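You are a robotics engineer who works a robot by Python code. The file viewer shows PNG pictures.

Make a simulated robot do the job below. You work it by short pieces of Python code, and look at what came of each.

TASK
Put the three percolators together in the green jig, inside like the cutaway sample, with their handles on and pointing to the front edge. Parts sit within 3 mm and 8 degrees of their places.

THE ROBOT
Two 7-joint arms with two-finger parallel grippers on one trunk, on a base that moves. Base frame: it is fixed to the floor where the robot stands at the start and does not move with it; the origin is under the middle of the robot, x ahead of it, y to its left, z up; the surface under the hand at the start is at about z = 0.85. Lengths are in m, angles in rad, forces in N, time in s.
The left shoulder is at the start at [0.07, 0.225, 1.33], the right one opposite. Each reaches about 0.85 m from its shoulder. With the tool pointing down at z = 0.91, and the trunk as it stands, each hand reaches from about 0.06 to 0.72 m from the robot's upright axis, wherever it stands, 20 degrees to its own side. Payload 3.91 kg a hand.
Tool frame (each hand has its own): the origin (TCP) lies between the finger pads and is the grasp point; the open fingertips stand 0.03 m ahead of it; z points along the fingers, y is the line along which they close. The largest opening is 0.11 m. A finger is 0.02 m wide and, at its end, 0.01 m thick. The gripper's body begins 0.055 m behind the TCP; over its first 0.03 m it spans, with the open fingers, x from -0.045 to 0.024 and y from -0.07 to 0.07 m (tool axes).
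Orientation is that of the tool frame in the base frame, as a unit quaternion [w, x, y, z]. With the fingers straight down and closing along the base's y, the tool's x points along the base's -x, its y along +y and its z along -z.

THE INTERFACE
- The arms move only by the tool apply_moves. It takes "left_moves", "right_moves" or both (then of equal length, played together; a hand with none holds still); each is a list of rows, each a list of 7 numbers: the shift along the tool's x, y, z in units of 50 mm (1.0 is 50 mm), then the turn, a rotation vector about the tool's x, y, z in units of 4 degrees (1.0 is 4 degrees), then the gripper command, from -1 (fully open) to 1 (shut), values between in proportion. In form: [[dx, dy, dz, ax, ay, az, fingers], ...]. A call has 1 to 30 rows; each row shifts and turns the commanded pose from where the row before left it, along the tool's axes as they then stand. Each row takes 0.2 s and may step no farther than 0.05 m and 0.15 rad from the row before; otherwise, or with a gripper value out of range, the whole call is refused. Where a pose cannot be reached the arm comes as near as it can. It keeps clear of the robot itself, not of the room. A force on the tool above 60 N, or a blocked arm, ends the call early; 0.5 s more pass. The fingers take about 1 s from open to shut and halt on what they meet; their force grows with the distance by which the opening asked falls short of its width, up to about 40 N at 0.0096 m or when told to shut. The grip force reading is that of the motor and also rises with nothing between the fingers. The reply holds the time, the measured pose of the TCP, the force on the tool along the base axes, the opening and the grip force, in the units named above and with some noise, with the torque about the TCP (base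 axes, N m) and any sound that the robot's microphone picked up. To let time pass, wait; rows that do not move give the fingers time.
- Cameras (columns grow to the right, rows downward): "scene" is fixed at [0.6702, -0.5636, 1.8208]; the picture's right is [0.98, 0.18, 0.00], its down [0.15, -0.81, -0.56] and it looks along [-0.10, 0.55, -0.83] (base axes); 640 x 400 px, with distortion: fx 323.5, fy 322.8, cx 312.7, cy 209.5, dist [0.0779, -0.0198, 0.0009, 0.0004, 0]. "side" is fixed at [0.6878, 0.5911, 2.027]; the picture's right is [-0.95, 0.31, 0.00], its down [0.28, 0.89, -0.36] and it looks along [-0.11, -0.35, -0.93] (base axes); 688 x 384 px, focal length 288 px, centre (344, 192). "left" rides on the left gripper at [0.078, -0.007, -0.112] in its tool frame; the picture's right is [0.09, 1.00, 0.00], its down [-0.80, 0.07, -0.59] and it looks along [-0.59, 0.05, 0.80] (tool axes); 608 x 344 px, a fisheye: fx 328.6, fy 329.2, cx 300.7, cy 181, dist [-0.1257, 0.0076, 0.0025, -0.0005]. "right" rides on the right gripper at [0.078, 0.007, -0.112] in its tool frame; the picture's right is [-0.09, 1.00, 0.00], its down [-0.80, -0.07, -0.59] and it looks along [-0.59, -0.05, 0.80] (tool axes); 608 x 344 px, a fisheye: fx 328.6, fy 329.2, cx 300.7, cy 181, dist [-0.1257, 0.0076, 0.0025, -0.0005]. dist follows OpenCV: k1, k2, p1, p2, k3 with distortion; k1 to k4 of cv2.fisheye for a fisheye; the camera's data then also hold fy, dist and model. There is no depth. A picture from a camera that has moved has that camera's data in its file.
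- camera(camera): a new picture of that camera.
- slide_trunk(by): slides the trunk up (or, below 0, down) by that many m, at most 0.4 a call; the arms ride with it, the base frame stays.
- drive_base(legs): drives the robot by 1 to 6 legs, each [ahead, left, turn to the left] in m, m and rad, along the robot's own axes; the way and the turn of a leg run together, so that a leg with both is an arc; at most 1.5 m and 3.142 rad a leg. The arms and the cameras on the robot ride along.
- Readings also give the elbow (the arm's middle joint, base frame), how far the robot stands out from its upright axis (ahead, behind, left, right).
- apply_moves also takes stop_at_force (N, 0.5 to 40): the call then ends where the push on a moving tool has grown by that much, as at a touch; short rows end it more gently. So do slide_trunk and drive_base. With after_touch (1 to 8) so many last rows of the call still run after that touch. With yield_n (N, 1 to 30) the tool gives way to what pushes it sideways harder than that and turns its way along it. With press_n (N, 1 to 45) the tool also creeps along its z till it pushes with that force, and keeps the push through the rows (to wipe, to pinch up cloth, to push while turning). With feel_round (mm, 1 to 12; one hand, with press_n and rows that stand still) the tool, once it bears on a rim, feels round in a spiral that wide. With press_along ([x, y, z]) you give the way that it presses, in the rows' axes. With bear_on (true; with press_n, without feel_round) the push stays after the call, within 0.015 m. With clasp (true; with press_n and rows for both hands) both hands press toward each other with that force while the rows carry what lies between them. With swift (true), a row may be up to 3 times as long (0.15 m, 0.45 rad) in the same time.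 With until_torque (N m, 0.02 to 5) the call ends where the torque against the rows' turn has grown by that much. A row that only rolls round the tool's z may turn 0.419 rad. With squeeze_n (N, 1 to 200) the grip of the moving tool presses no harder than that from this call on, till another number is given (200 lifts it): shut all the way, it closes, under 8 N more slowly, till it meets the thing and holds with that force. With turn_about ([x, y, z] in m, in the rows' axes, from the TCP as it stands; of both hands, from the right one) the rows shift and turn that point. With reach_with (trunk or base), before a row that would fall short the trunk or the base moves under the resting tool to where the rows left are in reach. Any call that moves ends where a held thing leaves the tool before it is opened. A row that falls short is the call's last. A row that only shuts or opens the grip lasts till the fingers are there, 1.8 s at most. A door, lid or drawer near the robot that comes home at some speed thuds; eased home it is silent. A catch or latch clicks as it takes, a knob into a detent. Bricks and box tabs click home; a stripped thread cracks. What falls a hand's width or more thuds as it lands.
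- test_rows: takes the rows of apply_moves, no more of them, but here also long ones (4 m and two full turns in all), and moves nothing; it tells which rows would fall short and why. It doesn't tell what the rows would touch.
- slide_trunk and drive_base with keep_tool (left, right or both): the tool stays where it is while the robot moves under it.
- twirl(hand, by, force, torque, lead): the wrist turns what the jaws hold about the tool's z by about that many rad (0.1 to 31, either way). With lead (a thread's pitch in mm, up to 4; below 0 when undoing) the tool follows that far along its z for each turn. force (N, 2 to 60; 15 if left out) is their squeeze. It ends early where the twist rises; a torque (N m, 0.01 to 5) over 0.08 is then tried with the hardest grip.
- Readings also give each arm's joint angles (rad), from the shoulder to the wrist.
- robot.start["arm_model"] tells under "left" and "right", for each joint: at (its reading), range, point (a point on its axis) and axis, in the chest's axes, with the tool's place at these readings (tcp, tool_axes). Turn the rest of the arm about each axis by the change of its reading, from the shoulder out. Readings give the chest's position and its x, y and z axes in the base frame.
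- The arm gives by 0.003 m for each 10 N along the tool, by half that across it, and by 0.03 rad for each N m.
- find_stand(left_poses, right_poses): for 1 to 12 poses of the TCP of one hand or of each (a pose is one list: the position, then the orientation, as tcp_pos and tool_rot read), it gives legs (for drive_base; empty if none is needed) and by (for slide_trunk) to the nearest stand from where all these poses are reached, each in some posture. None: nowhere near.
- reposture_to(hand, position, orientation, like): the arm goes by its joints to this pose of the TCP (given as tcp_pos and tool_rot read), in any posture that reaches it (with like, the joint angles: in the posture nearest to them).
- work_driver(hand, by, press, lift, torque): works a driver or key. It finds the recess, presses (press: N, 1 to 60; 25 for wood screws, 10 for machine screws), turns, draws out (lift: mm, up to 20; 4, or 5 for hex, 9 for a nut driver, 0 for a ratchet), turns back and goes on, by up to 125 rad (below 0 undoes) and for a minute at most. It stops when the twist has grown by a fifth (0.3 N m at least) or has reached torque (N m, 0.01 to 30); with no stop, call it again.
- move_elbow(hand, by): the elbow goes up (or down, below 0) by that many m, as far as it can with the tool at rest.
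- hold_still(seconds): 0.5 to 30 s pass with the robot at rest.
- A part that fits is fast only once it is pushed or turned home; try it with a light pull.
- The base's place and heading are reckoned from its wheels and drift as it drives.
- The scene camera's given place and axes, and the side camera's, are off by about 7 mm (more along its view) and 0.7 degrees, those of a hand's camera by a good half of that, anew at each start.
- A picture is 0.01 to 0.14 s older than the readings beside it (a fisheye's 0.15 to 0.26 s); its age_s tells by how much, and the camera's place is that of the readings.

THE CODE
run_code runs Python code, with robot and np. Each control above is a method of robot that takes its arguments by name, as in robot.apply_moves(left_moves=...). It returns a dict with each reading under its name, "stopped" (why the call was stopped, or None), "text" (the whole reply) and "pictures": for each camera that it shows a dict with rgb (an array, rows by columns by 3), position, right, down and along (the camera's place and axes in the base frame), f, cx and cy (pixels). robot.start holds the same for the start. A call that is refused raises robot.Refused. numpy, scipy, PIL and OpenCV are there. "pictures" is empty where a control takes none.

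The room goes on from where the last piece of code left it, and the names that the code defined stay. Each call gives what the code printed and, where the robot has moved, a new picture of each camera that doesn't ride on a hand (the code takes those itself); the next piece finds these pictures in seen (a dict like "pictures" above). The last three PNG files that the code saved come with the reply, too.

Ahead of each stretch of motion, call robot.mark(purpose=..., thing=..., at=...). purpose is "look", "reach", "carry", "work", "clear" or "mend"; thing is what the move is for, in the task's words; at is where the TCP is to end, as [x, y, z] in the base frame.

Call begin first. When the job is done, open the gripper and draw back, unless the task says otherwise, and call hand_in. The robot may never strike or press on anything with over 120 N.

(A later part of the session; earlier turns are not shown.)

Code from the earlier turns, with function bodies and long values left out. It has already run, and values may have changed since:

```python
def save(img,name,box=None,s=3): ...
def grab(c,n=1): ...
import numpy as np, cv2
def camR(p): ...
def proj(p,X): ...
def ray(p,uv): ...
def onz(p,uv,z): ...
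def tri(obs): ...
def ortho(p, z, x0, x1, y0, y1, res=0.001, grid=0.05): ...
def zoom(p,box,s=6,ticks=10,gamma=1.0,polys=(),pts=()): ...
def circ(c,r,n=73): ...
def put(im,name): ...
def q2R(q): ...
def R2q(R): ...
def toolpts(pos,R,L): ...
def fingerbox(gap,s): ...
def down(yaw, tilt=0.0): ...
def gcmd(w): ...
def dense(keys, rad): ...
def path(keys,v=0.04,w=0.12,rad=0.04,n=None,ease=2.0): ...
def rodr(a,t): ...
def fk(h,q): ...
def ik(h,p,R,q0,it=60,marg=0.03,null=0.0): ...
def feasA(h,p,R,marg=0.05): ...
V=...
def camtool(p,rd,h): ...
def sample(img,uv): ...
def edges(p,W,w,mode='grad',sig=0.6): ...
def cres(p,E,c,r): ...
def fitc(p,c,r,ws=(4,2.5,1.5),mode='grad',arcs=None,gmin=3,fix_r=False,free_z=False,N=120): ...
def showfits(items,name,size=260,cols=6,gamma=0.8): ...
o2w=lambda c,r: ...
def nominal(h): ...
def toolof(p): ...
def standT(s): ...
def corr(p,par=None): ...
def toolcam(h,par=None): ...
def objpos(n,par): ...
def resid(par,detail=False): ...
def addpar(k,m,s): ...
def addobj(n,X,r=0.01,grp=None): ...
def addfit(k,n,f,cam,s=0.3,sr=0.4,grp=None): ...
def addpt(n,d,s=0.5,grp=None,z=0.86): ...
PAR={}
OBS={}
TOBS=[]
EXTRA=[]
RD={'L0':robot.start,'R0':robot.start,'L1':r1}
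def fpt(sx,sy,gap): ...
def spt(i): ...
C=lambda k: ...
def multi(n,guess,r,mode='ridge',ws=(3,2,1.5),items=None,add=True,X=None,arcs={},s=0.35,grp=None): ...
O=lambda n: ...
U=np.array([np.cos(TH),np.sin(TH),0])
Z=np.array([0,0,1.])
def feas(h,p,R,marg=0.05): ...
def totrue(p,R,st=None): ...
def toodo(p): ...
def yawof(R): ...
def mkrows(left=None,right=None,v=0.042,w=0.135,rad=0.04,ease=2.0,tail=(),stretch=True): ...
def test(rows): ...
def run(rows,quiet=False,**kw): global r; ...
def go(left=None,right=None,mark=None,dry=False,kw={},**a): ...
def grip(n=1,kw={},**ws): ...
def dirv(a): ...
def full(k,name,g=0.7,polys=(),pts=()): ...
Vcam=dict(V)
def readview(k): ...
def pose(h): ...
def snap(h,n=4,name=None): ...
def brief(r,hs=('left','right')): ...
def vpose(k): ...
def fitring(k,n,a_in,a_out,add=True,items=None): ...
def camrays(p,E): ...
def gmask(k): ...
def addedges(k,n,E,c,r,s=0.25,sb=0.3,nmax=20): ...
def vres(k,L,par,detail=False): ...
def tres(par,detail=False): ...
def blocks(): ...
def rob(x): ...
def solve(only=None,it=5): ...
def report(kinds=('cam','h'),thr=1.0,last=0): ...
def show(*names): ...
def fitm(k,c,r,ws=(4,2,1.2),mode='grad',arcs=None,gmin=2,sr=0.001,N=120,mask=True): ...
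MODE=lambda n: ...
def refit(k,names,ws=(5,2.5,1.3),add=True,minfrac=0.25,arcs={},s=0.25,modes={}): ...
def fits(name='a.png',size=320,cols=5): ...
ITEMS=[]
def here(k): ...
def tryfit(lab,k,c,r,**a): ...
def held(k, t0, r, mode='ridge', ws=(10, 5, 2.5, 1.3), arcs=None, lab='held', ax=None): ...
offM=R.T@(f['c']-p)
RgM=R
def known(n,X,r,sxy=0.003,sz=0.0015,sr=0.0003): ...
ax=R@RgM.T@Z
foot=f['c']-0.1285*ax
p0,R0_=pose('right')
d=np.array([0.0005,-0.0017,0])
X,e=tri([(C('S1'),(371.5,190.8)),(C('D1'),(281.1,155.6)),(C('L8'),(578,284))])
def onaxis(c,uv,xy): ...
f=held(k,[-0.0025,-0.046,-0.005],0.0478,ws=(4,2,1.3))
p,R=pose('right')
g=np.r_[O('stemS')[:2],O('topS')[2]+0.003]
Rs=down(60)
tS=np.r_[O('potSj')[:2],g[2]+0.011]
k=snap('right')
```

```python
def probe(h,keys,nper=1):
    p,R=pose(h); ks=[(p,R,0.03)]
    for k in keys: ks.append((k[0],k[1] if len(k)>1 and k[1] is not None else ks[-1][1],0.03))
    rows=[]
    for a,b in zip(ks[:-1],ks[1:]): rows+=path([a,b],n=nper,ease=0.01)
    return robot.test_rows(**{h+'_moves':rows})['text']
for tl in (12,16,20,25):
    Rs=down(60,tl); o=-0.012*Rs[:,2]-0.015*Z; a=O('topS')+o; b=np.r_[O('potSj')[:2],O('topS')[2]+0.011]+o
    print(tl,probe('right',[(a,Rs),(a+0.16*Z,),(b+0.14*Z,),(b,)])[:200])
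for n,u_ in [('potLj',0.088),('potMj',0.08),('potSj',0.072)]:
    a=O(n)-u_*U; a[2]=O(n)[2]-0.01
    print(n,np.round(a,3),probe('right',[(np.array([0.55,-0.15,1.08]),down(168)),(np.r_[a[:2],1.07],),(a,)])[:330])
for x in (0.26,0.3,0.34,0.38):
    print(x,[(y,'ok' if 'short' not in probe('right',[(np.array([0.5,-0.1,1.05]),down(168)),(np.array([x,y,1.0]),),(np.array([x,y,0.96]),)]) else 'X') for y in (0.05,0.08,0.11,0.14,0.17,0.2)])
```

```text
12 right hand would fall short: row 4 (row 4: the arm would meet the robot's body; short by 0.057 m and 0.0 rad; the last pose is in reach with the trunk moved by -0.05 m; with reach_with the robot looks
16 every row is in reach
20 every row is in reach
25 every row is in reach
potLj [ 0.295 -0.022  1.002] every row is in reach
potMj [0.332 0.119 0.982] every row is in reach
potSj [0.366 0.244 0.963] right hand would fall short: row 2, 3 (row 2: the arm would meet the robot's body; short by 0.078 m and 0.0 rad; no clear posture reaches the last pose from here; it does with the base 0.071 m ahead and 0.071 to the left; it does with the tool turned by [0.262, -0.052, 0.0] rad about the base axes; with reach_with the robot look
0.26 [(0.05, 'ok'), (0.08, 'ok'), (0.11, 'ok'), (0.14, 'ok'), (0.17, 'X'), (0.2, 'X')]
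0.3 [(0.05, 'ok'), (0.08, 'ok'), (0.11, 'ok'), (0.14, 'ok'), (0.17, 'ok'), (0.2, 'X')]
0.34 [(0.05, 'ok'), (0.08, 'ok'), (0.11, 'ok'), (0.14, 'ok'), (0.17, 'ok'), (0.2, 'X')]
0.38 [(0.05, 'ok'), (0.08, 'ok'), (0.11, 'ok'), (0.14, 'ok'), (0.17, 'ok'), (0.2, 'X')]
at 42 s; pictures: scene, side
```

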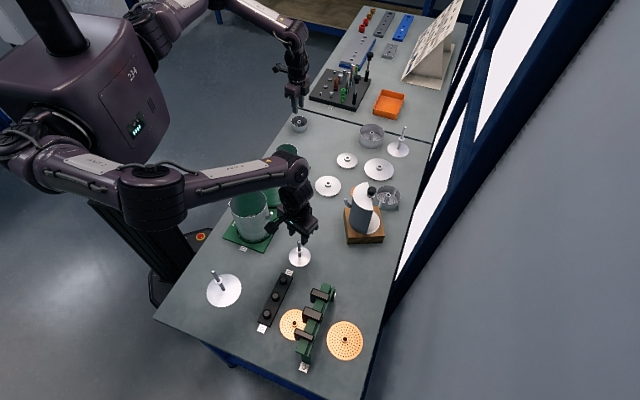

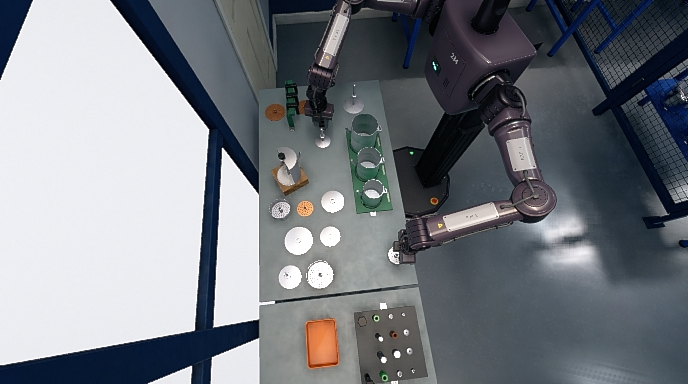

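```python
k='R26'
refit(k,['stemS','potLj','potMj'],ws=(4,2,1.3),minfrac=0.15)
f=tryfit('top',k,O('topS'),0.004,ws=(3,2,1.3),mode='grad',arcs=[(-30,150)],sr=0.0005)
addpt('topS',{k:(305.3,122.8)},0.4)
TOBS.append(('right',fpt(1,-1,0.0375),np.array((258.5,129.7)),0.8)); TOBS.append(('right',fpt(1,1,0.0375),np.array((345.3,122.6)),0.8))
EXTRA.append((lambda par:(par['obj','topS'][:2]-par['obj','stemS'][:2])/0.0002,[('obj','topS'),('obj','stemS')]))
EXTRA.append((lambda par:(par['obj','topL'][:2]-par['obj','stemL'][:2])/0.0002,[('obj','topL'),('obj','stemL')]))
solve(); report(('cam','tool'),last=1); show('stemS','topS','potSj','potMj','potLj')
zc=onaxis(C(k),(304.6,88.7),O('stemS')[:2]); print('collar z',zc); tryfit('collar',k,np.r_[O('stemS')[:2],zc],0.01,ws=(3,2,1.3),mode='grad',sr=0.003)
fits('a.png',320,5)
```

```text
R26 stemS [ 0.553  -0.1129  0.855 ] d [0.6 0.4] r 0.0361 0.17 0.94
   R26 potLj [ 0.3791 -0.036   1.0119] d [-2.4  3.7] r 0.0562 0.17 0.46
   R26 potMj [0.4095 0.1056 0.9921] d [-1.   2.7] r 0.0476 0.24 0.7
top [ 553.8 -111.   951.1] r 3.46 rms 0.22 frac 0.38 tool [-3.1  1.3 55.3]
chi2 332.1 n 1402 par 300
('cam', 'left') [ 0.3 -6.7  2.1  7.4  0.1 12.7] +- [0.2 0.6 0.7 1.1 1.  0.8]
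('cam', 'right') [-0.9 -3.   7.6  3.4  3.3  1.6] +- [0.2 0.6 0.7 1.2 1.1 0.8]
('cam', 'scene') [ 4.5  6.7 -2.2 -1.7 -5.6  2.8] +- [3.  2.9 2.  2.5 2.6 1.8]
('cam', 'side') [ 7.4  6.7 -1.8  1.2 -5.2 -3.6] +- [4.  3.9 2.4 3.2 3.3 1.6]
('tool', 'fing') [-1.   9.7  1.8 29.3] +- [0.5 0.2 0.3 1. ]
('tool', 'screw') [ 21.7  47.5  26.  -65.4   0.2   0. ] +- [1.  0.8 0.5 1.  0.1 0.1]
('view', 'R26') [-0.1 -0.4 -1.7 -0.7  0.1 -0.5]
  res ('R0', 'lugM', array([1.18, 0.24]))
  res ('L17', 'topS', array([-1.49,  0.46]))
  res ('R21', 'jigBL', array([-0.42,  1.35]))
  res ('left', 'tool', array([2.01, 0.03]))
  res ('left', 'tool', array([-1.83, -0.24]))
  res ('right', 'tool', array([-1.8 , -0.34]))
stemS [ 552.8 -113.2  854.1   36. ] +- [  0.4   0.4 200.    0.3]
topS [ 552.8 -112.9  952.8   10. ] +- [ 0.5  0.4  1.  50. ]
potSj [436.4 229.5 972.3  39.6] +- [0.5 0.4 0.8 0.2]
potMj [410.6 102.8 991.6  47.8] +- [0.5 0.5 0.8 0.2]
potLj [ 381.1  -39.3 1011.9   55.6] +- [0.5 0.4 0.8 0.2]
collar z 0.9001040998850613
collar [ 552.9 -113.   900.1] r 11.54 rms 0.29 frac 0.66 tool [ -1.6   1.1 104.7]
at 42 s; pictures: a.png
```

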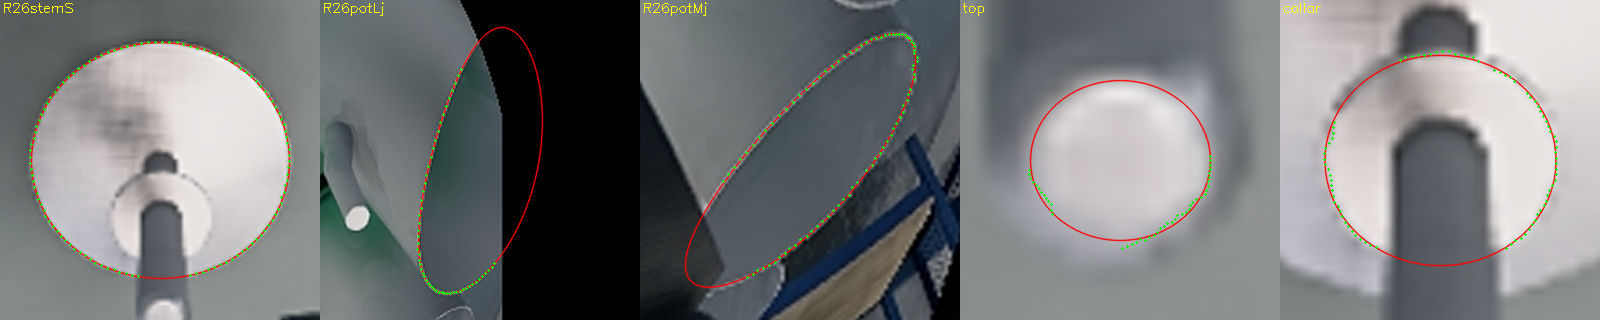

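```python
del TOBS[16:]; solve()
Rs=down(63,18); o=-0.015*Rs[:,2]-0.015*Z; a=O('topS')+o
go(right=[(a+0.035*Z,Rs,0.034),(a,Rs,0.026)],mark=('reach','small stem'),v=0.025,rad=0.015)
grip(right=0.0)
k=snap('right'); p,R=vpose(k); f=held(k,R.T@(O('stemS')-p),0.036,mode='bright',ws=(5,2.5,1.3)); fits('a.png',400,3); full(k,'b.png')
```

```text
chi2 309.2 n 1394 par 300
rows 6 every row is in reach
t 43.9 stopped None
  right [ 0.5497 -0.1165  0.9504] yaw 63.1 z [ 0.137  0.283 -0.949] F [0.5, 0.8, 0.6] M [0.01, -0.02, 0.01] gap 0.0307 0.1 q [1.62, 0.58, -2.09, 1.52, -0.76, 0.11, 1.44]
t 44.8 stopped None
  right [ 0.5495 -0.1161  0.9509] yaw 62.9 z [ 0.141  0.281 -0.949] F [-1.4, -0.3, 1.7] M [-0.06, -0.06, -0.04] gap 0.0086 39.6 q [1.62, 0.58, -2.09, 1.52, -0.76, 0.11, 1.44]
held R27 [ 551.  -112.   853.6] tool [26.5  0.3 93.8] frac 0.89 rms 0.18
at 45 s; pictures: scene, side, a.png, b.png
```

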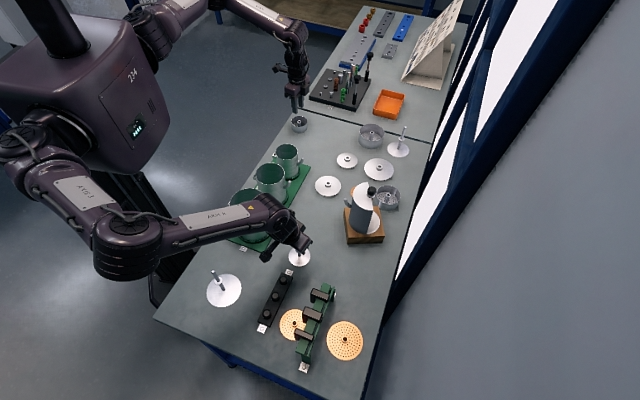

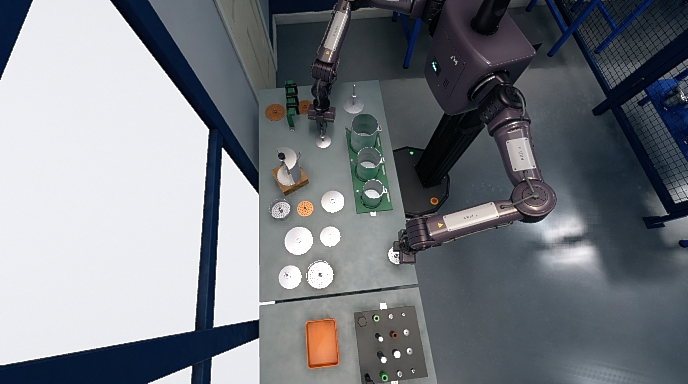

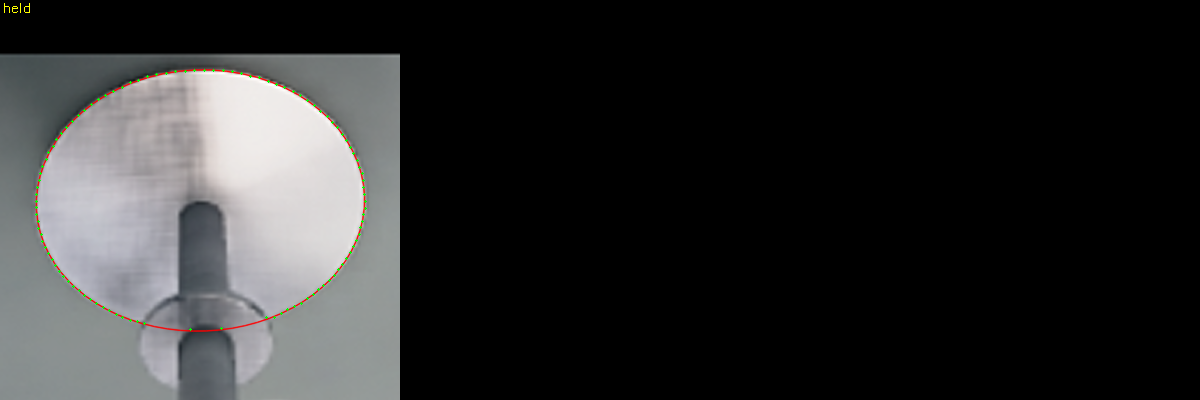

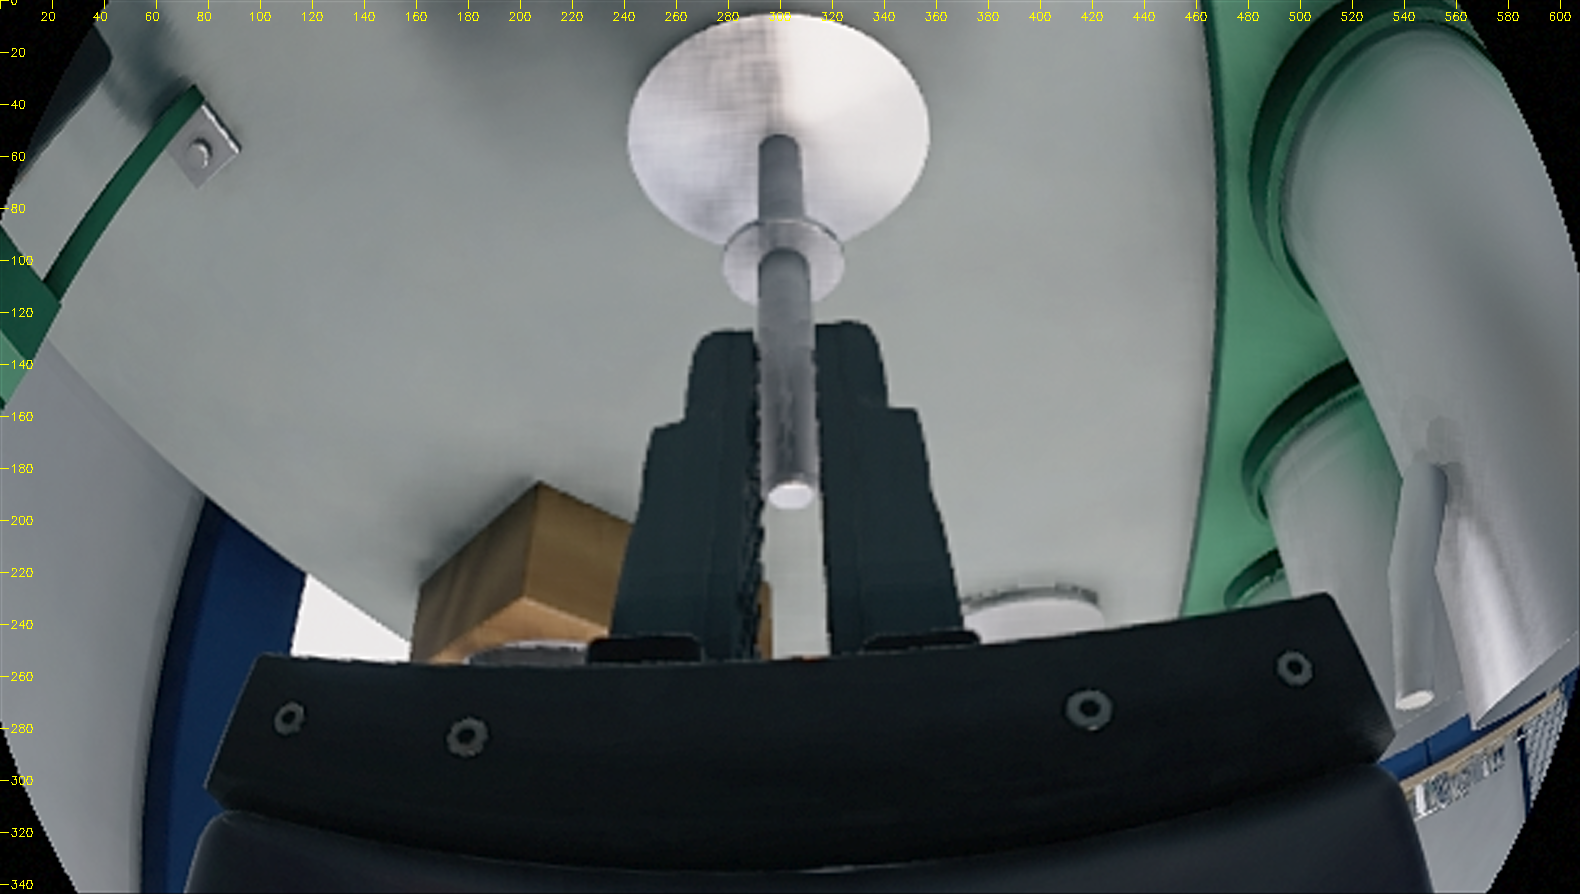

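```python
offS=R.T@(f['c']-p); RgS=R
fb=tryfit('basS','L22',O('tubeS'),0.035,ws=(4,2,1.3),mode='ridge',sr=0.003)
ft=tryfit('tube','L22',O('tubeS'),0.006,ws=(3,2,1.3),mode='ridge',sr=0.003)
fh=tryfit('hole','L22',O('tubeS'),0.005,ws=(2,1.3),mode='dark',sr=0.003)
ff=tryfit('floor','L22',np.r_[O('tubeS')[:2],0.8555],0.034,ws=(4,2,1.3),mode='bright',sr=0.003,arcs=[(-130,90)])
fits('a.png',400,4); show('tubeS')
p0,R0_=pose('right'); t=np.r_[O('potSj')[:2],0.989]-R0_@offS
gb=np.r_[O('tubeS')[:2],0.897]+here('L22')
go(right=[(p0+0.16*Z,R0_),(t+0.025*Z,),(t,)],left=[(gb+0.04*Z,down(-20),0.027),(gb,None,0.026)],mark=('carry','small stem','right'),rad={'right':0.04,'left':0.02})
k=snap('right'); kl=snap('left'); print(k,kl); p,R=pose('right')
full(k,'b.png',polys=[circ(p+R@offS,0.036)]+[circ(O(n),PAR['obj',n][3]) for n in ['potSj','lidM','lidS']]); full(kl,'c.png',polys=[circ(O('tubeS'),0.035)])
```

```text
basS [426.9 492.1 885.7] r 34.54 rms 0.28 frac 0.76 tool [-3.9  1.2 89.4]
tube [425.6 492.6 885.7] r 6.45 rms 0.2 frac 1.0 tool [-2.6  1.2 89.4]
hole [425.8 492.5 885.7] r 5.54 rms 0.17 frac 1.0 tool [-2.9  1.2 89.4]
floor [425.9 492.4 855.5] r 33.43 rms 0.21 frac 0.51 tool [ -3.    1.3 119.6]
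tubeS [425.6 492.6 885.7  10. ] +- [ 0.6  0.6  1.1 50. ]
rows 15 every row is in reach
t 48.6 stopped None
  left [0.4263 0.493  0.8986] yaw -20.0 z [-0.003  0.009 -1.   ] F [-0.6, -0.1, -0.3] M [-0.01, 0.01, 0.01] gap 0.0265 0.0 q [1.59, 1.23, -2.19, 1.44, -0.97, 0.07, 1.45]
  right [0.4351 0.2244 1.0855] yaw 63.0 z [ 0.14   0.282 -0.949] F [0.5, 0.8, 0.1] M [-0.01, 0.01, -0.01] gap 0.0086 40.6 q [1.8, -0.25, -1.8, 1.33, -1.05, 0.13, 2.12]
R28 L29
at 49 s; pictures: scene, side, a.png, b.png, c.png
```

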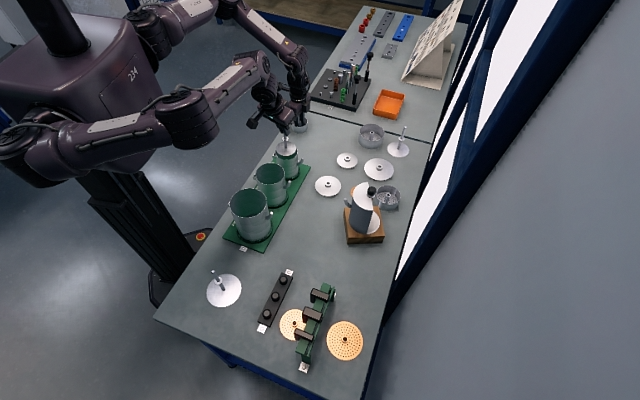

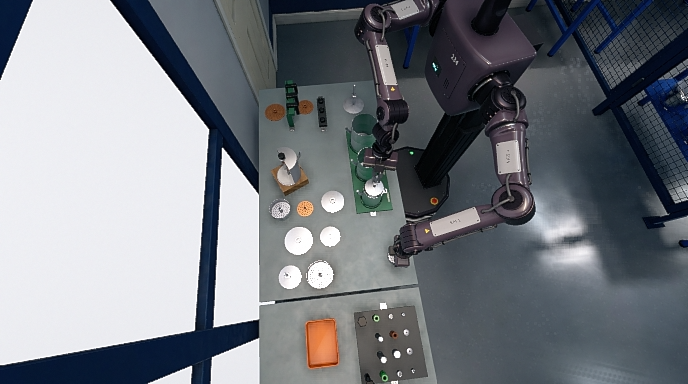

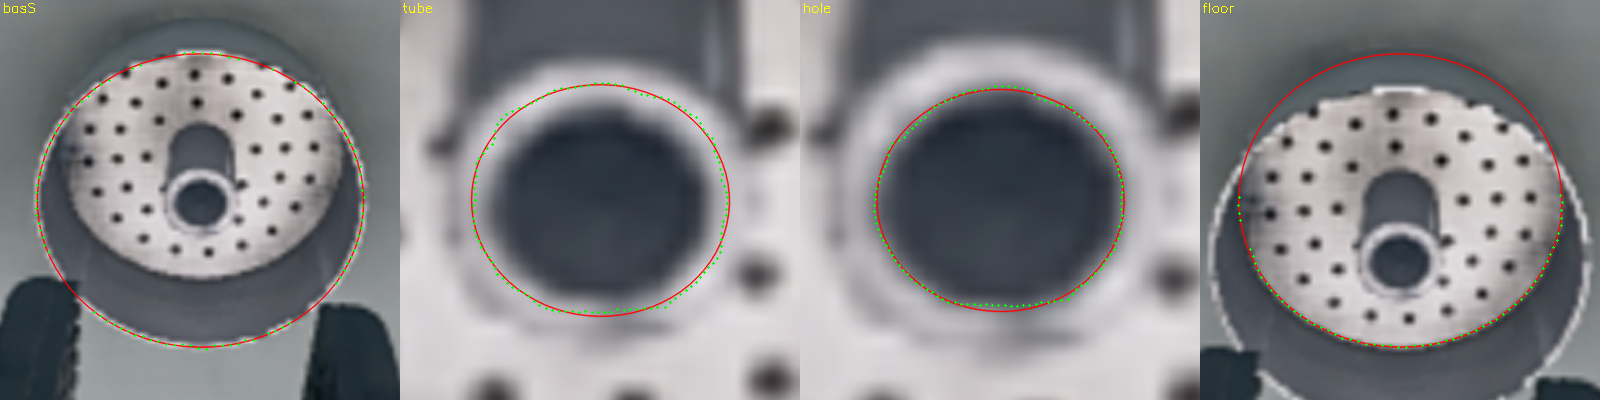

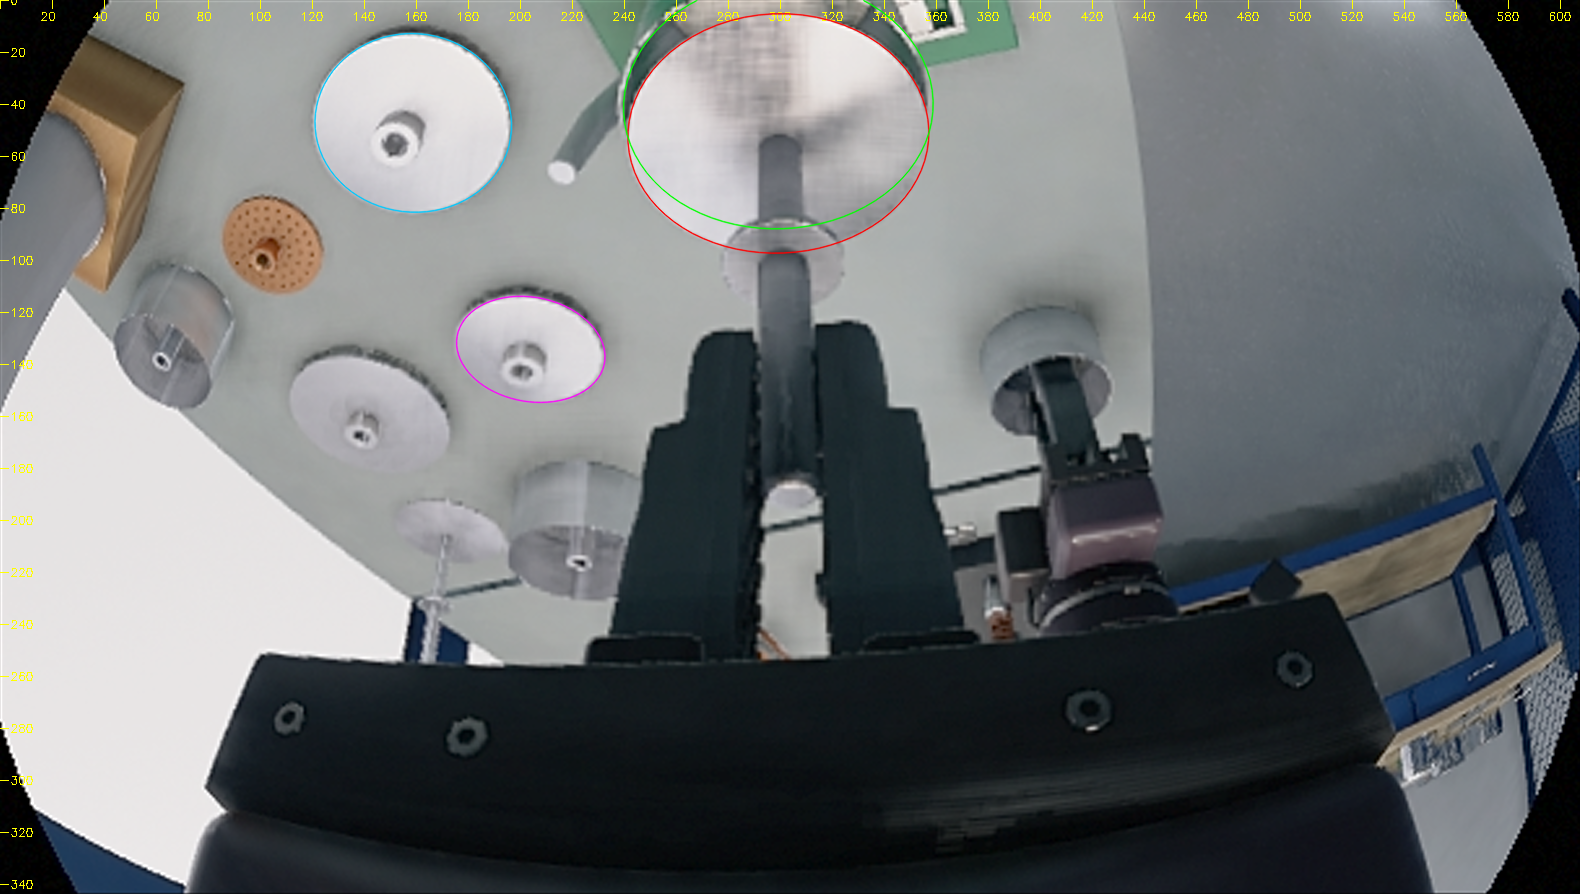

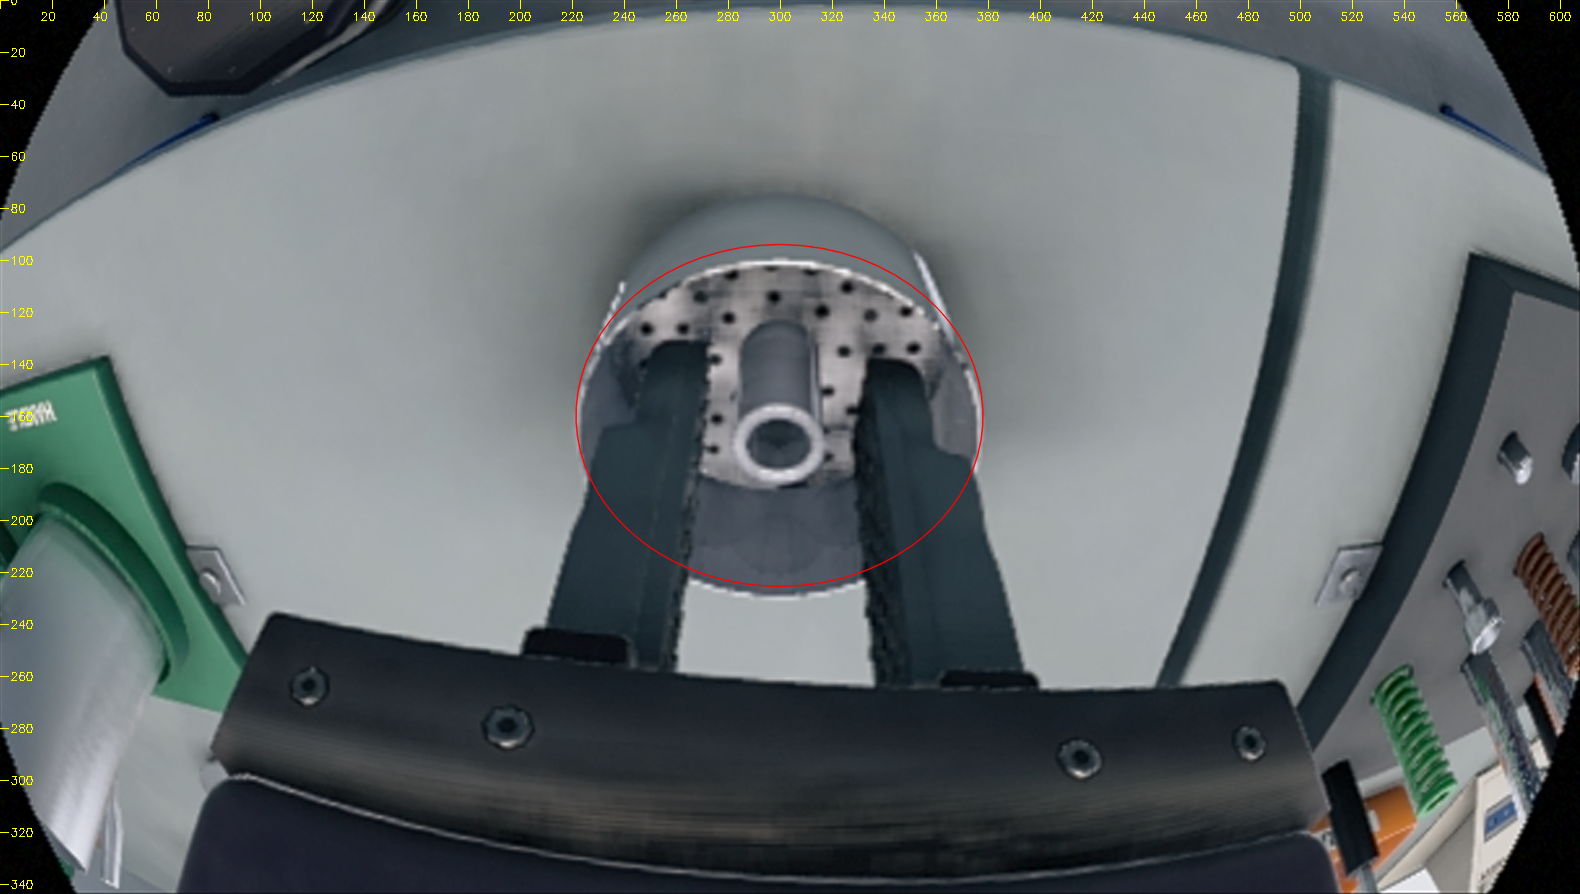

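```python
c=C('L29'); p,R=vpose('L29')
print('tube',tri([(C('L22'),(303.5,105.3)),(c,(299.7,170.3))]))
print('at z', onz(c,(299.7,170.3),0.8857))
print('jigFL',proj(c,O('jigFL')))
held('L29',R.T@(O('tubeS')-p),0.0345,ws=(8,4,2,1.3))
tryfit('tube','L29',onz(c,(299.7,170.3),0.8857),0.0065,ws=(3,2,1.3),mode='ridge',sr=0.003,mask=False)
tryfit('floor','L29',np.r_[O('tubeS')[:2],0.8555],0.0335,ws=(6,3,1.3),mode='bright',sr=0.0003,arcs=[(-60,20)])
refit('R28',['lidM','lidS','lidL','sprS'],ws=(3,2,1.3)); refit('R28',['potSj'],ws=(3,2,1.3),arcs=dict(potSj=[(150,200),(285,335)]),minfrac=0.1)
solve(); report(kinds=(),last=2)
f=held('R28',offS,0.036,mode='bright',ws=(3,1.5)); show('potSj'); fits('a.png',320,5)
put(zoom(c,(200,60,400,250),6,10,0.7,[circ(np.r_[O('tubeS')[:2],0.854],0.035)]),'b.png')
```

```text
tube (array([0.42396578, 0.49312745, 0.88989724]), [array([-0., -0.]), array([0., 0.])])
at z [0.42677754 0.49237528 0.8857    ]
jigFL [ 35.04020923 142.15816883]
held L29 [427.1 492.  887.9] tool [-1.2 -0.7 10.7] frac 0.46 rms 0.22
tube [426.5 492.4 885.7] r 6.7 rms 0.3 frac 0.82 tool [-0.4 -0.6 12.9]
floor [423.9 486.9 855.5] r 33.5 rms 0.34 frac 0.08 tool [-0.  -6.9 43.1]
   R28 lidM [0.599  0.1912 0.8609] d [ 1.  -0.5] r 0.049 0.16 1.0
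   R28 lidS [0.6538 0.3331 0.8609] d [ 0.9 -0.8] r 0.0411 0.2 0.98
   R28 lidL [0.7818 0.31   0.8609] d [ 0.8 -0.7] r 0.0569 0.23 0.98
   R28 sprS [0.7201 0.1841 0.8544] d [ 0.5 -0.3] r 0.0346 0.16 1.0
   R28 potSj [0.4372 0.2288 0.9721] d [ 0.6 -0.7] r 0.0396 0.25 0.26
chi2 328.5 n 1494 par 318
('view', 'L29') [0. 0. 0. 0. 0. 0.]
('view', 'R28') [-0.6  0.4  0.4  0.  -0.7 -0.1]
  res ('R0', 'lugM', array([1.2 , 0.24]))
  res ('L17', 'topS', array([-1.52,  0.48]))
  res ('R21', 'jigBL', array([-0.41,  1.34]))
held R28 [435.8 229.1 988.5] tool [26.4  0.3 93.8] frac 0.69 rms 0.2
potSj [436.5 229.4 972.1  39.6] +- [0.4 0.4 0.8 0.2]
at 49 s; pictures: a.png, b.png
```

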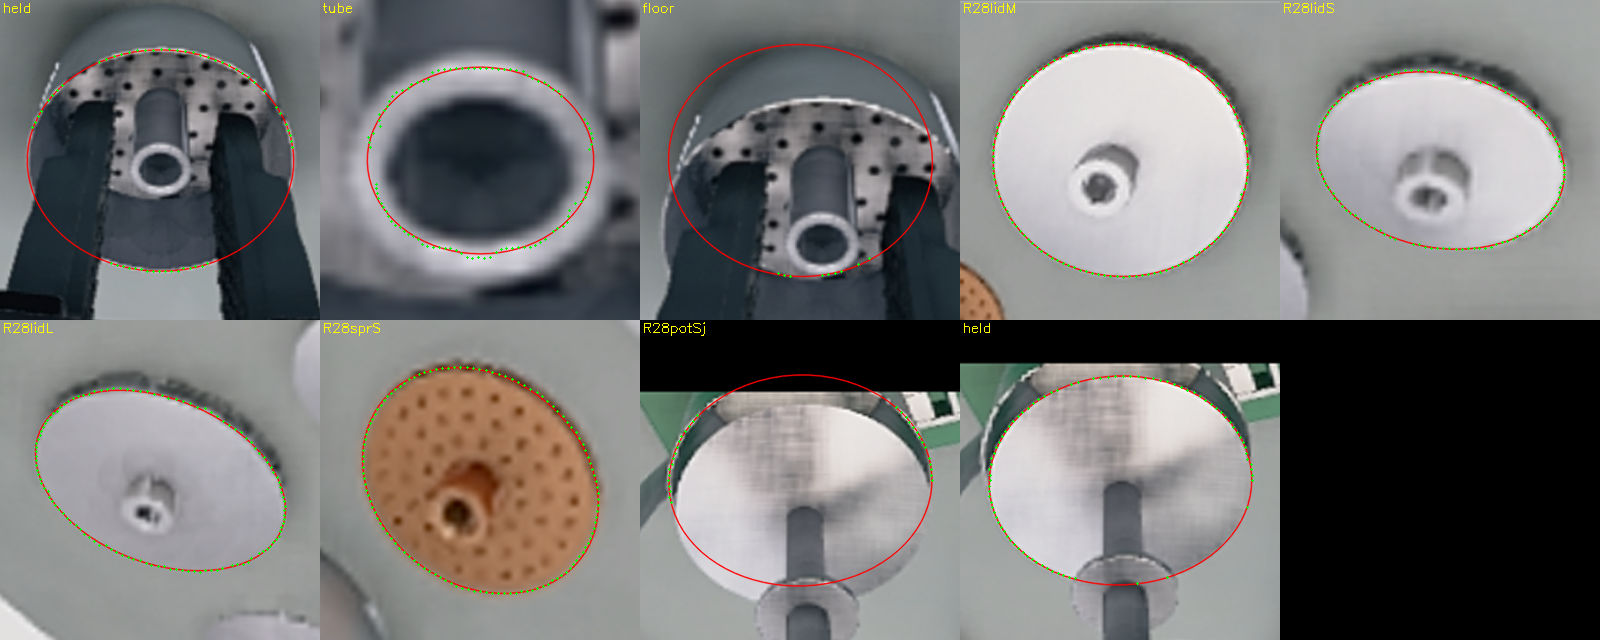

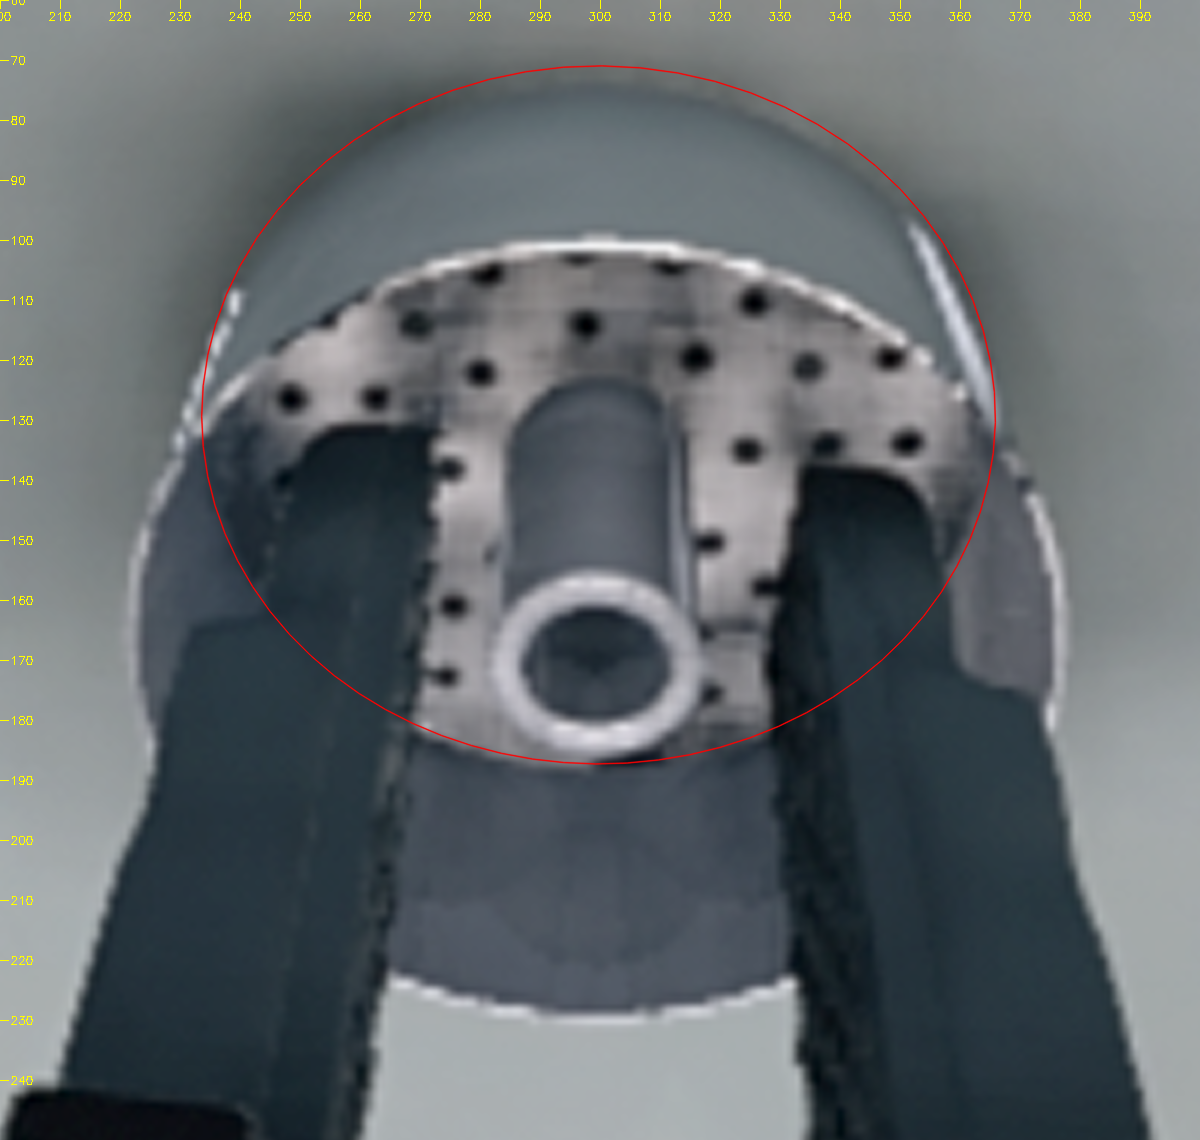

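```python
p0,R0_=pose('right'); d=np.r_[(O('potSj')-f['c'])[:2],0]
rows,K=mkrows(right=[(p0+d-0.01*Z,R0_),(p0+d-0.119*Z,)],v=0.022,rad=0.005); print(test(rows))
rows['left']=[[0]*6+[1.0]]*len(rows['right'])
robot.mark(purpose='carry',thing='small stem',at=[float(x) for x in K['right'][-1][0]])
run(rows)
k=snap('right'); kl=snap('left'); print(k,kl); p,R=pose('right')
full(k,'b.png',polys=[circ(p+R@offS,0.036)]+[circ(O(n),PAR['obj',n][3]) for n in ['potSj','lidM','lidS']])
refit(k,['lidM','sprS','potSj'],ws=(4,2,1.3)); solve(only=lambda q:q==('view',k)); print(PAR['view',k]); p,R=vpose(k); print('foot',p+R@offS,O('potSj')); ITEMS.clear()
```

```text
every row is in reach
t 50.4 stopped None
  right [0.4368 0.2246 0.9682] yaw 63.0 z [ 0.137  0.279 -0.951] F [-0.5, 0.5, 0.2] M [-0.02, 0.02, 0.0] gap 0.0086 39.9 q [1.58, -0.32, -2.0, 1.2, -0.88, 0.02, 2.05]
  left [0.4262 0.4925 0.8988] yaw -20.0 z [-0.003  0.007 -1.   ] F [-0.5, -0.2, 0.2] M [-0.02, 0.03, 0.01] gap 0.0147 39.8 q [1.6, 1.24, -2.19, 1.44, -0.98, 0.07, 1.45]
R30 L31
   R30 lidM [0.5955 0.19   0.8608] d [-2.6 -1.7] r 0.0483 0.22 0.89
   R30 sprS [0.715  0.183  0.8543] d [-4.6 -1.4] r 0.0344 0.23 1.0
   R30 potSj [0.4345 0.2255 0.9721] d [-2.  -3.8] r 0.0383 0.19 0.5
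chi2 24.3 n 60 par 6
[ 0.00029865  0.00087867  0.00215096 -0.00105116  0.00008585  0.00033234]
foot [0.43828502 0.2294981  0.87311376] [0.43649801 0.22937674 0.97212543]
at 50 s; pictures: scene, side, b.png
```

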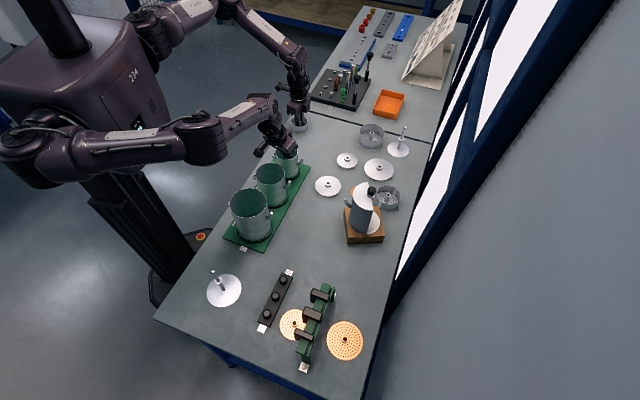

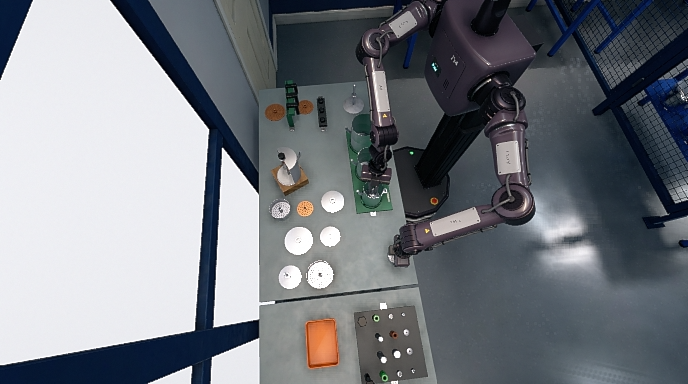

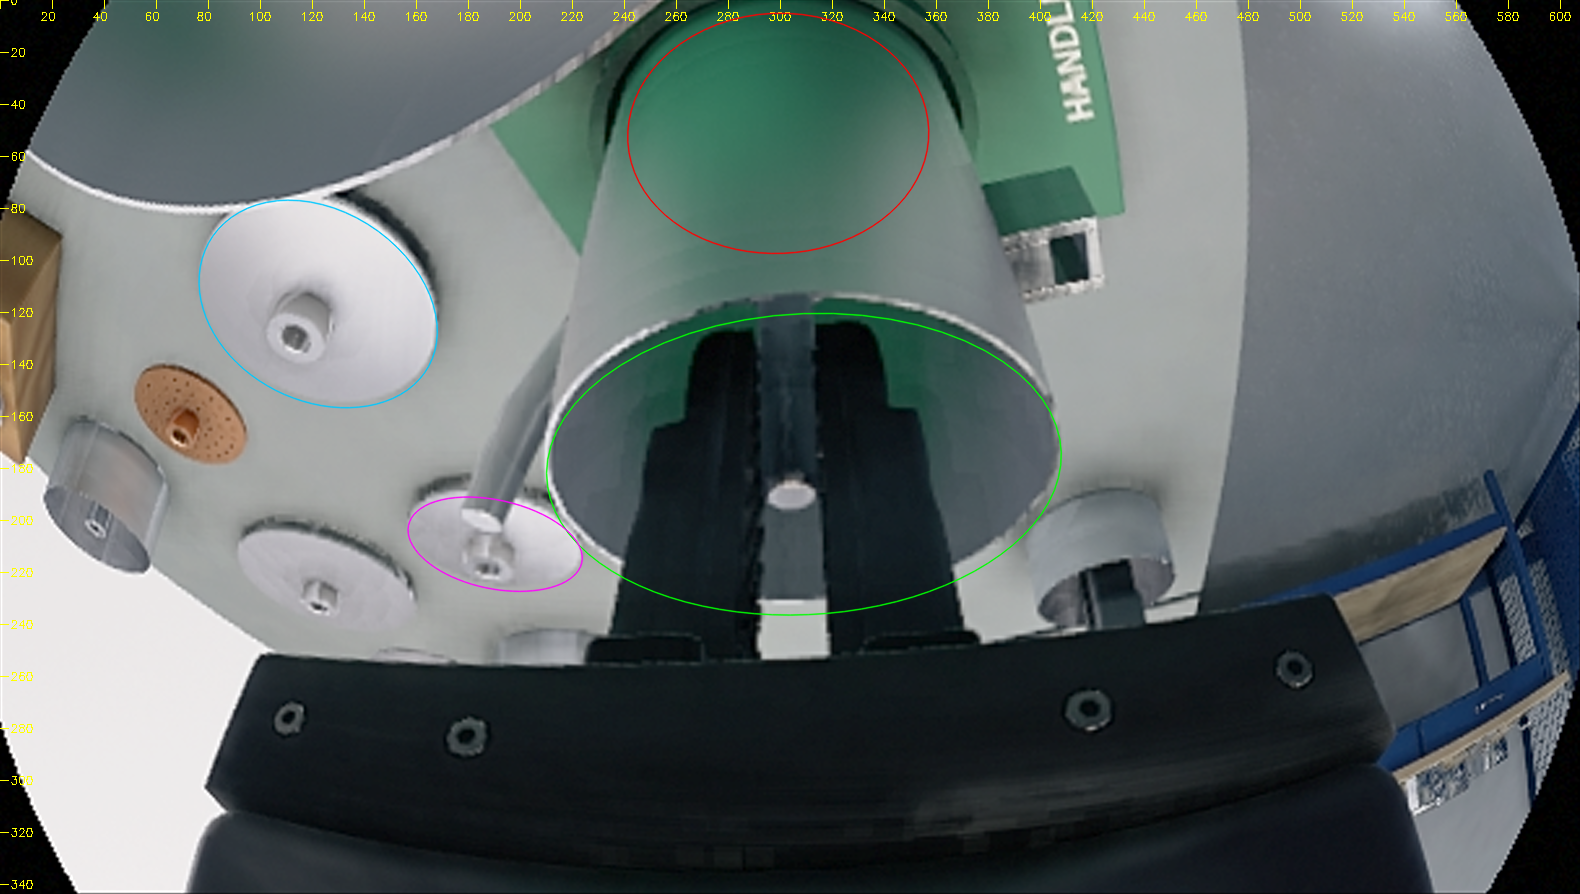

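```python
k2=snap('right'); print(Vcam['R30']['position'],Vcam[k2]['position'],Vcam[k2]['age_s'],toolof(Vcam[k2])[0],RD[k2]['right_tcp_pos'])
print(np.abs(V[k2]['rgb'].astype(float)-V['R30']['rgb']).mean())
refit(k2,['lidM','sprS','potSj'],ws=(7,4,2,1.3)); solve(only=lambda q:q==('view',k2)); print(PAR['view',k2]); p,R=vpose(k2); print('foot',p+R@offS,O('potSj'))
for kk in ('R30',k2): held(kk,R.T@(O('potSj')-p),0.0396,ws=(6,3,1.5))
fits('a.png',400,5)
for kk in ['R18','R21','R23','R24','R25','R26','R27','R28','R30']:
    print(kk,'read-cam',np.round((np.array(RD[kk]['right_tcp_pos'])-toolof(Vcam[kk])[0])*1000,1),'fit-read',np.round((vpose(kk)[0]-RD[kk]['right_tcp_pos'])*1000,1))
```

```text
[0.3814 0.1311 1.0501] [0.3814 0.1311 1.0501] 0.188 [0.43739789 0.22535774 0.96833506] [0.4368, 0.2246, 0.9682]
0.6685154018767849
   R32 lidM [0.5955 0.19   0.8608] d [-2.6 -1.7] r 0.0483 0.22 0.9
   R32 sprS [0.715  0.183  0.8543] d [-4.6 -1.3] r 0.0344 0.23 1.0
   R32 potSj [0.4345 0.2255 0.9721] d [-2.  -3.9] r 0.0383 0.2 0.5
chi2 23.8 n 60 par 6
[ 0.00029772  0.00087602  0.00213044 -0.00118583  0.00011072  0.00023248]
foot [0.43827896 0.22952402 0.87310729] [0.43649801 0.22937674 0.97212543]
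held R30 [436.6 229.6 972. ] tool [-3.6  2.4 -0.4] frac 0.5 rms 0.21
held R32 [436.5 229.6 972. ] tool [-3.6  2.4 -0.4] frac 0.5 rms 0.2
R18 read-cam [-2.5  1.5  0.5] fit-read [ 0.5 -0.2  0.3]
R21 read-cam [-0.9  0.7 -0.4] fit-read [-0.   0.3  0.2]
R23 read-cam [-0.5  1.6  0.1] fit-read [-0.9 -0.3 -1.1]
R24 read-cam [-0.6 -0.7  0.7] fit-read [ 0.   0.6 -0.5]
R25 read-cam [-2.1 -0.4 -2.2] fit-read [ 1.  -0.5  1.6]
R26 read-cam [ 1.1 -0.2  1.8] fit-read [-0.1 -0.4 -1.6]
R27 read-cam [-2.1 -1.7 -1.5] fit-read [0. 0. 0.]
R28 read-cam [-1.1  0.2 -1.3] fit-read [-0.7  0.4  0.3]
R30 read-cam [-0.6 -0.8 -0.1] fit-read [0.3 0.9 2.3]
at 50 s; pictures: a.png
```

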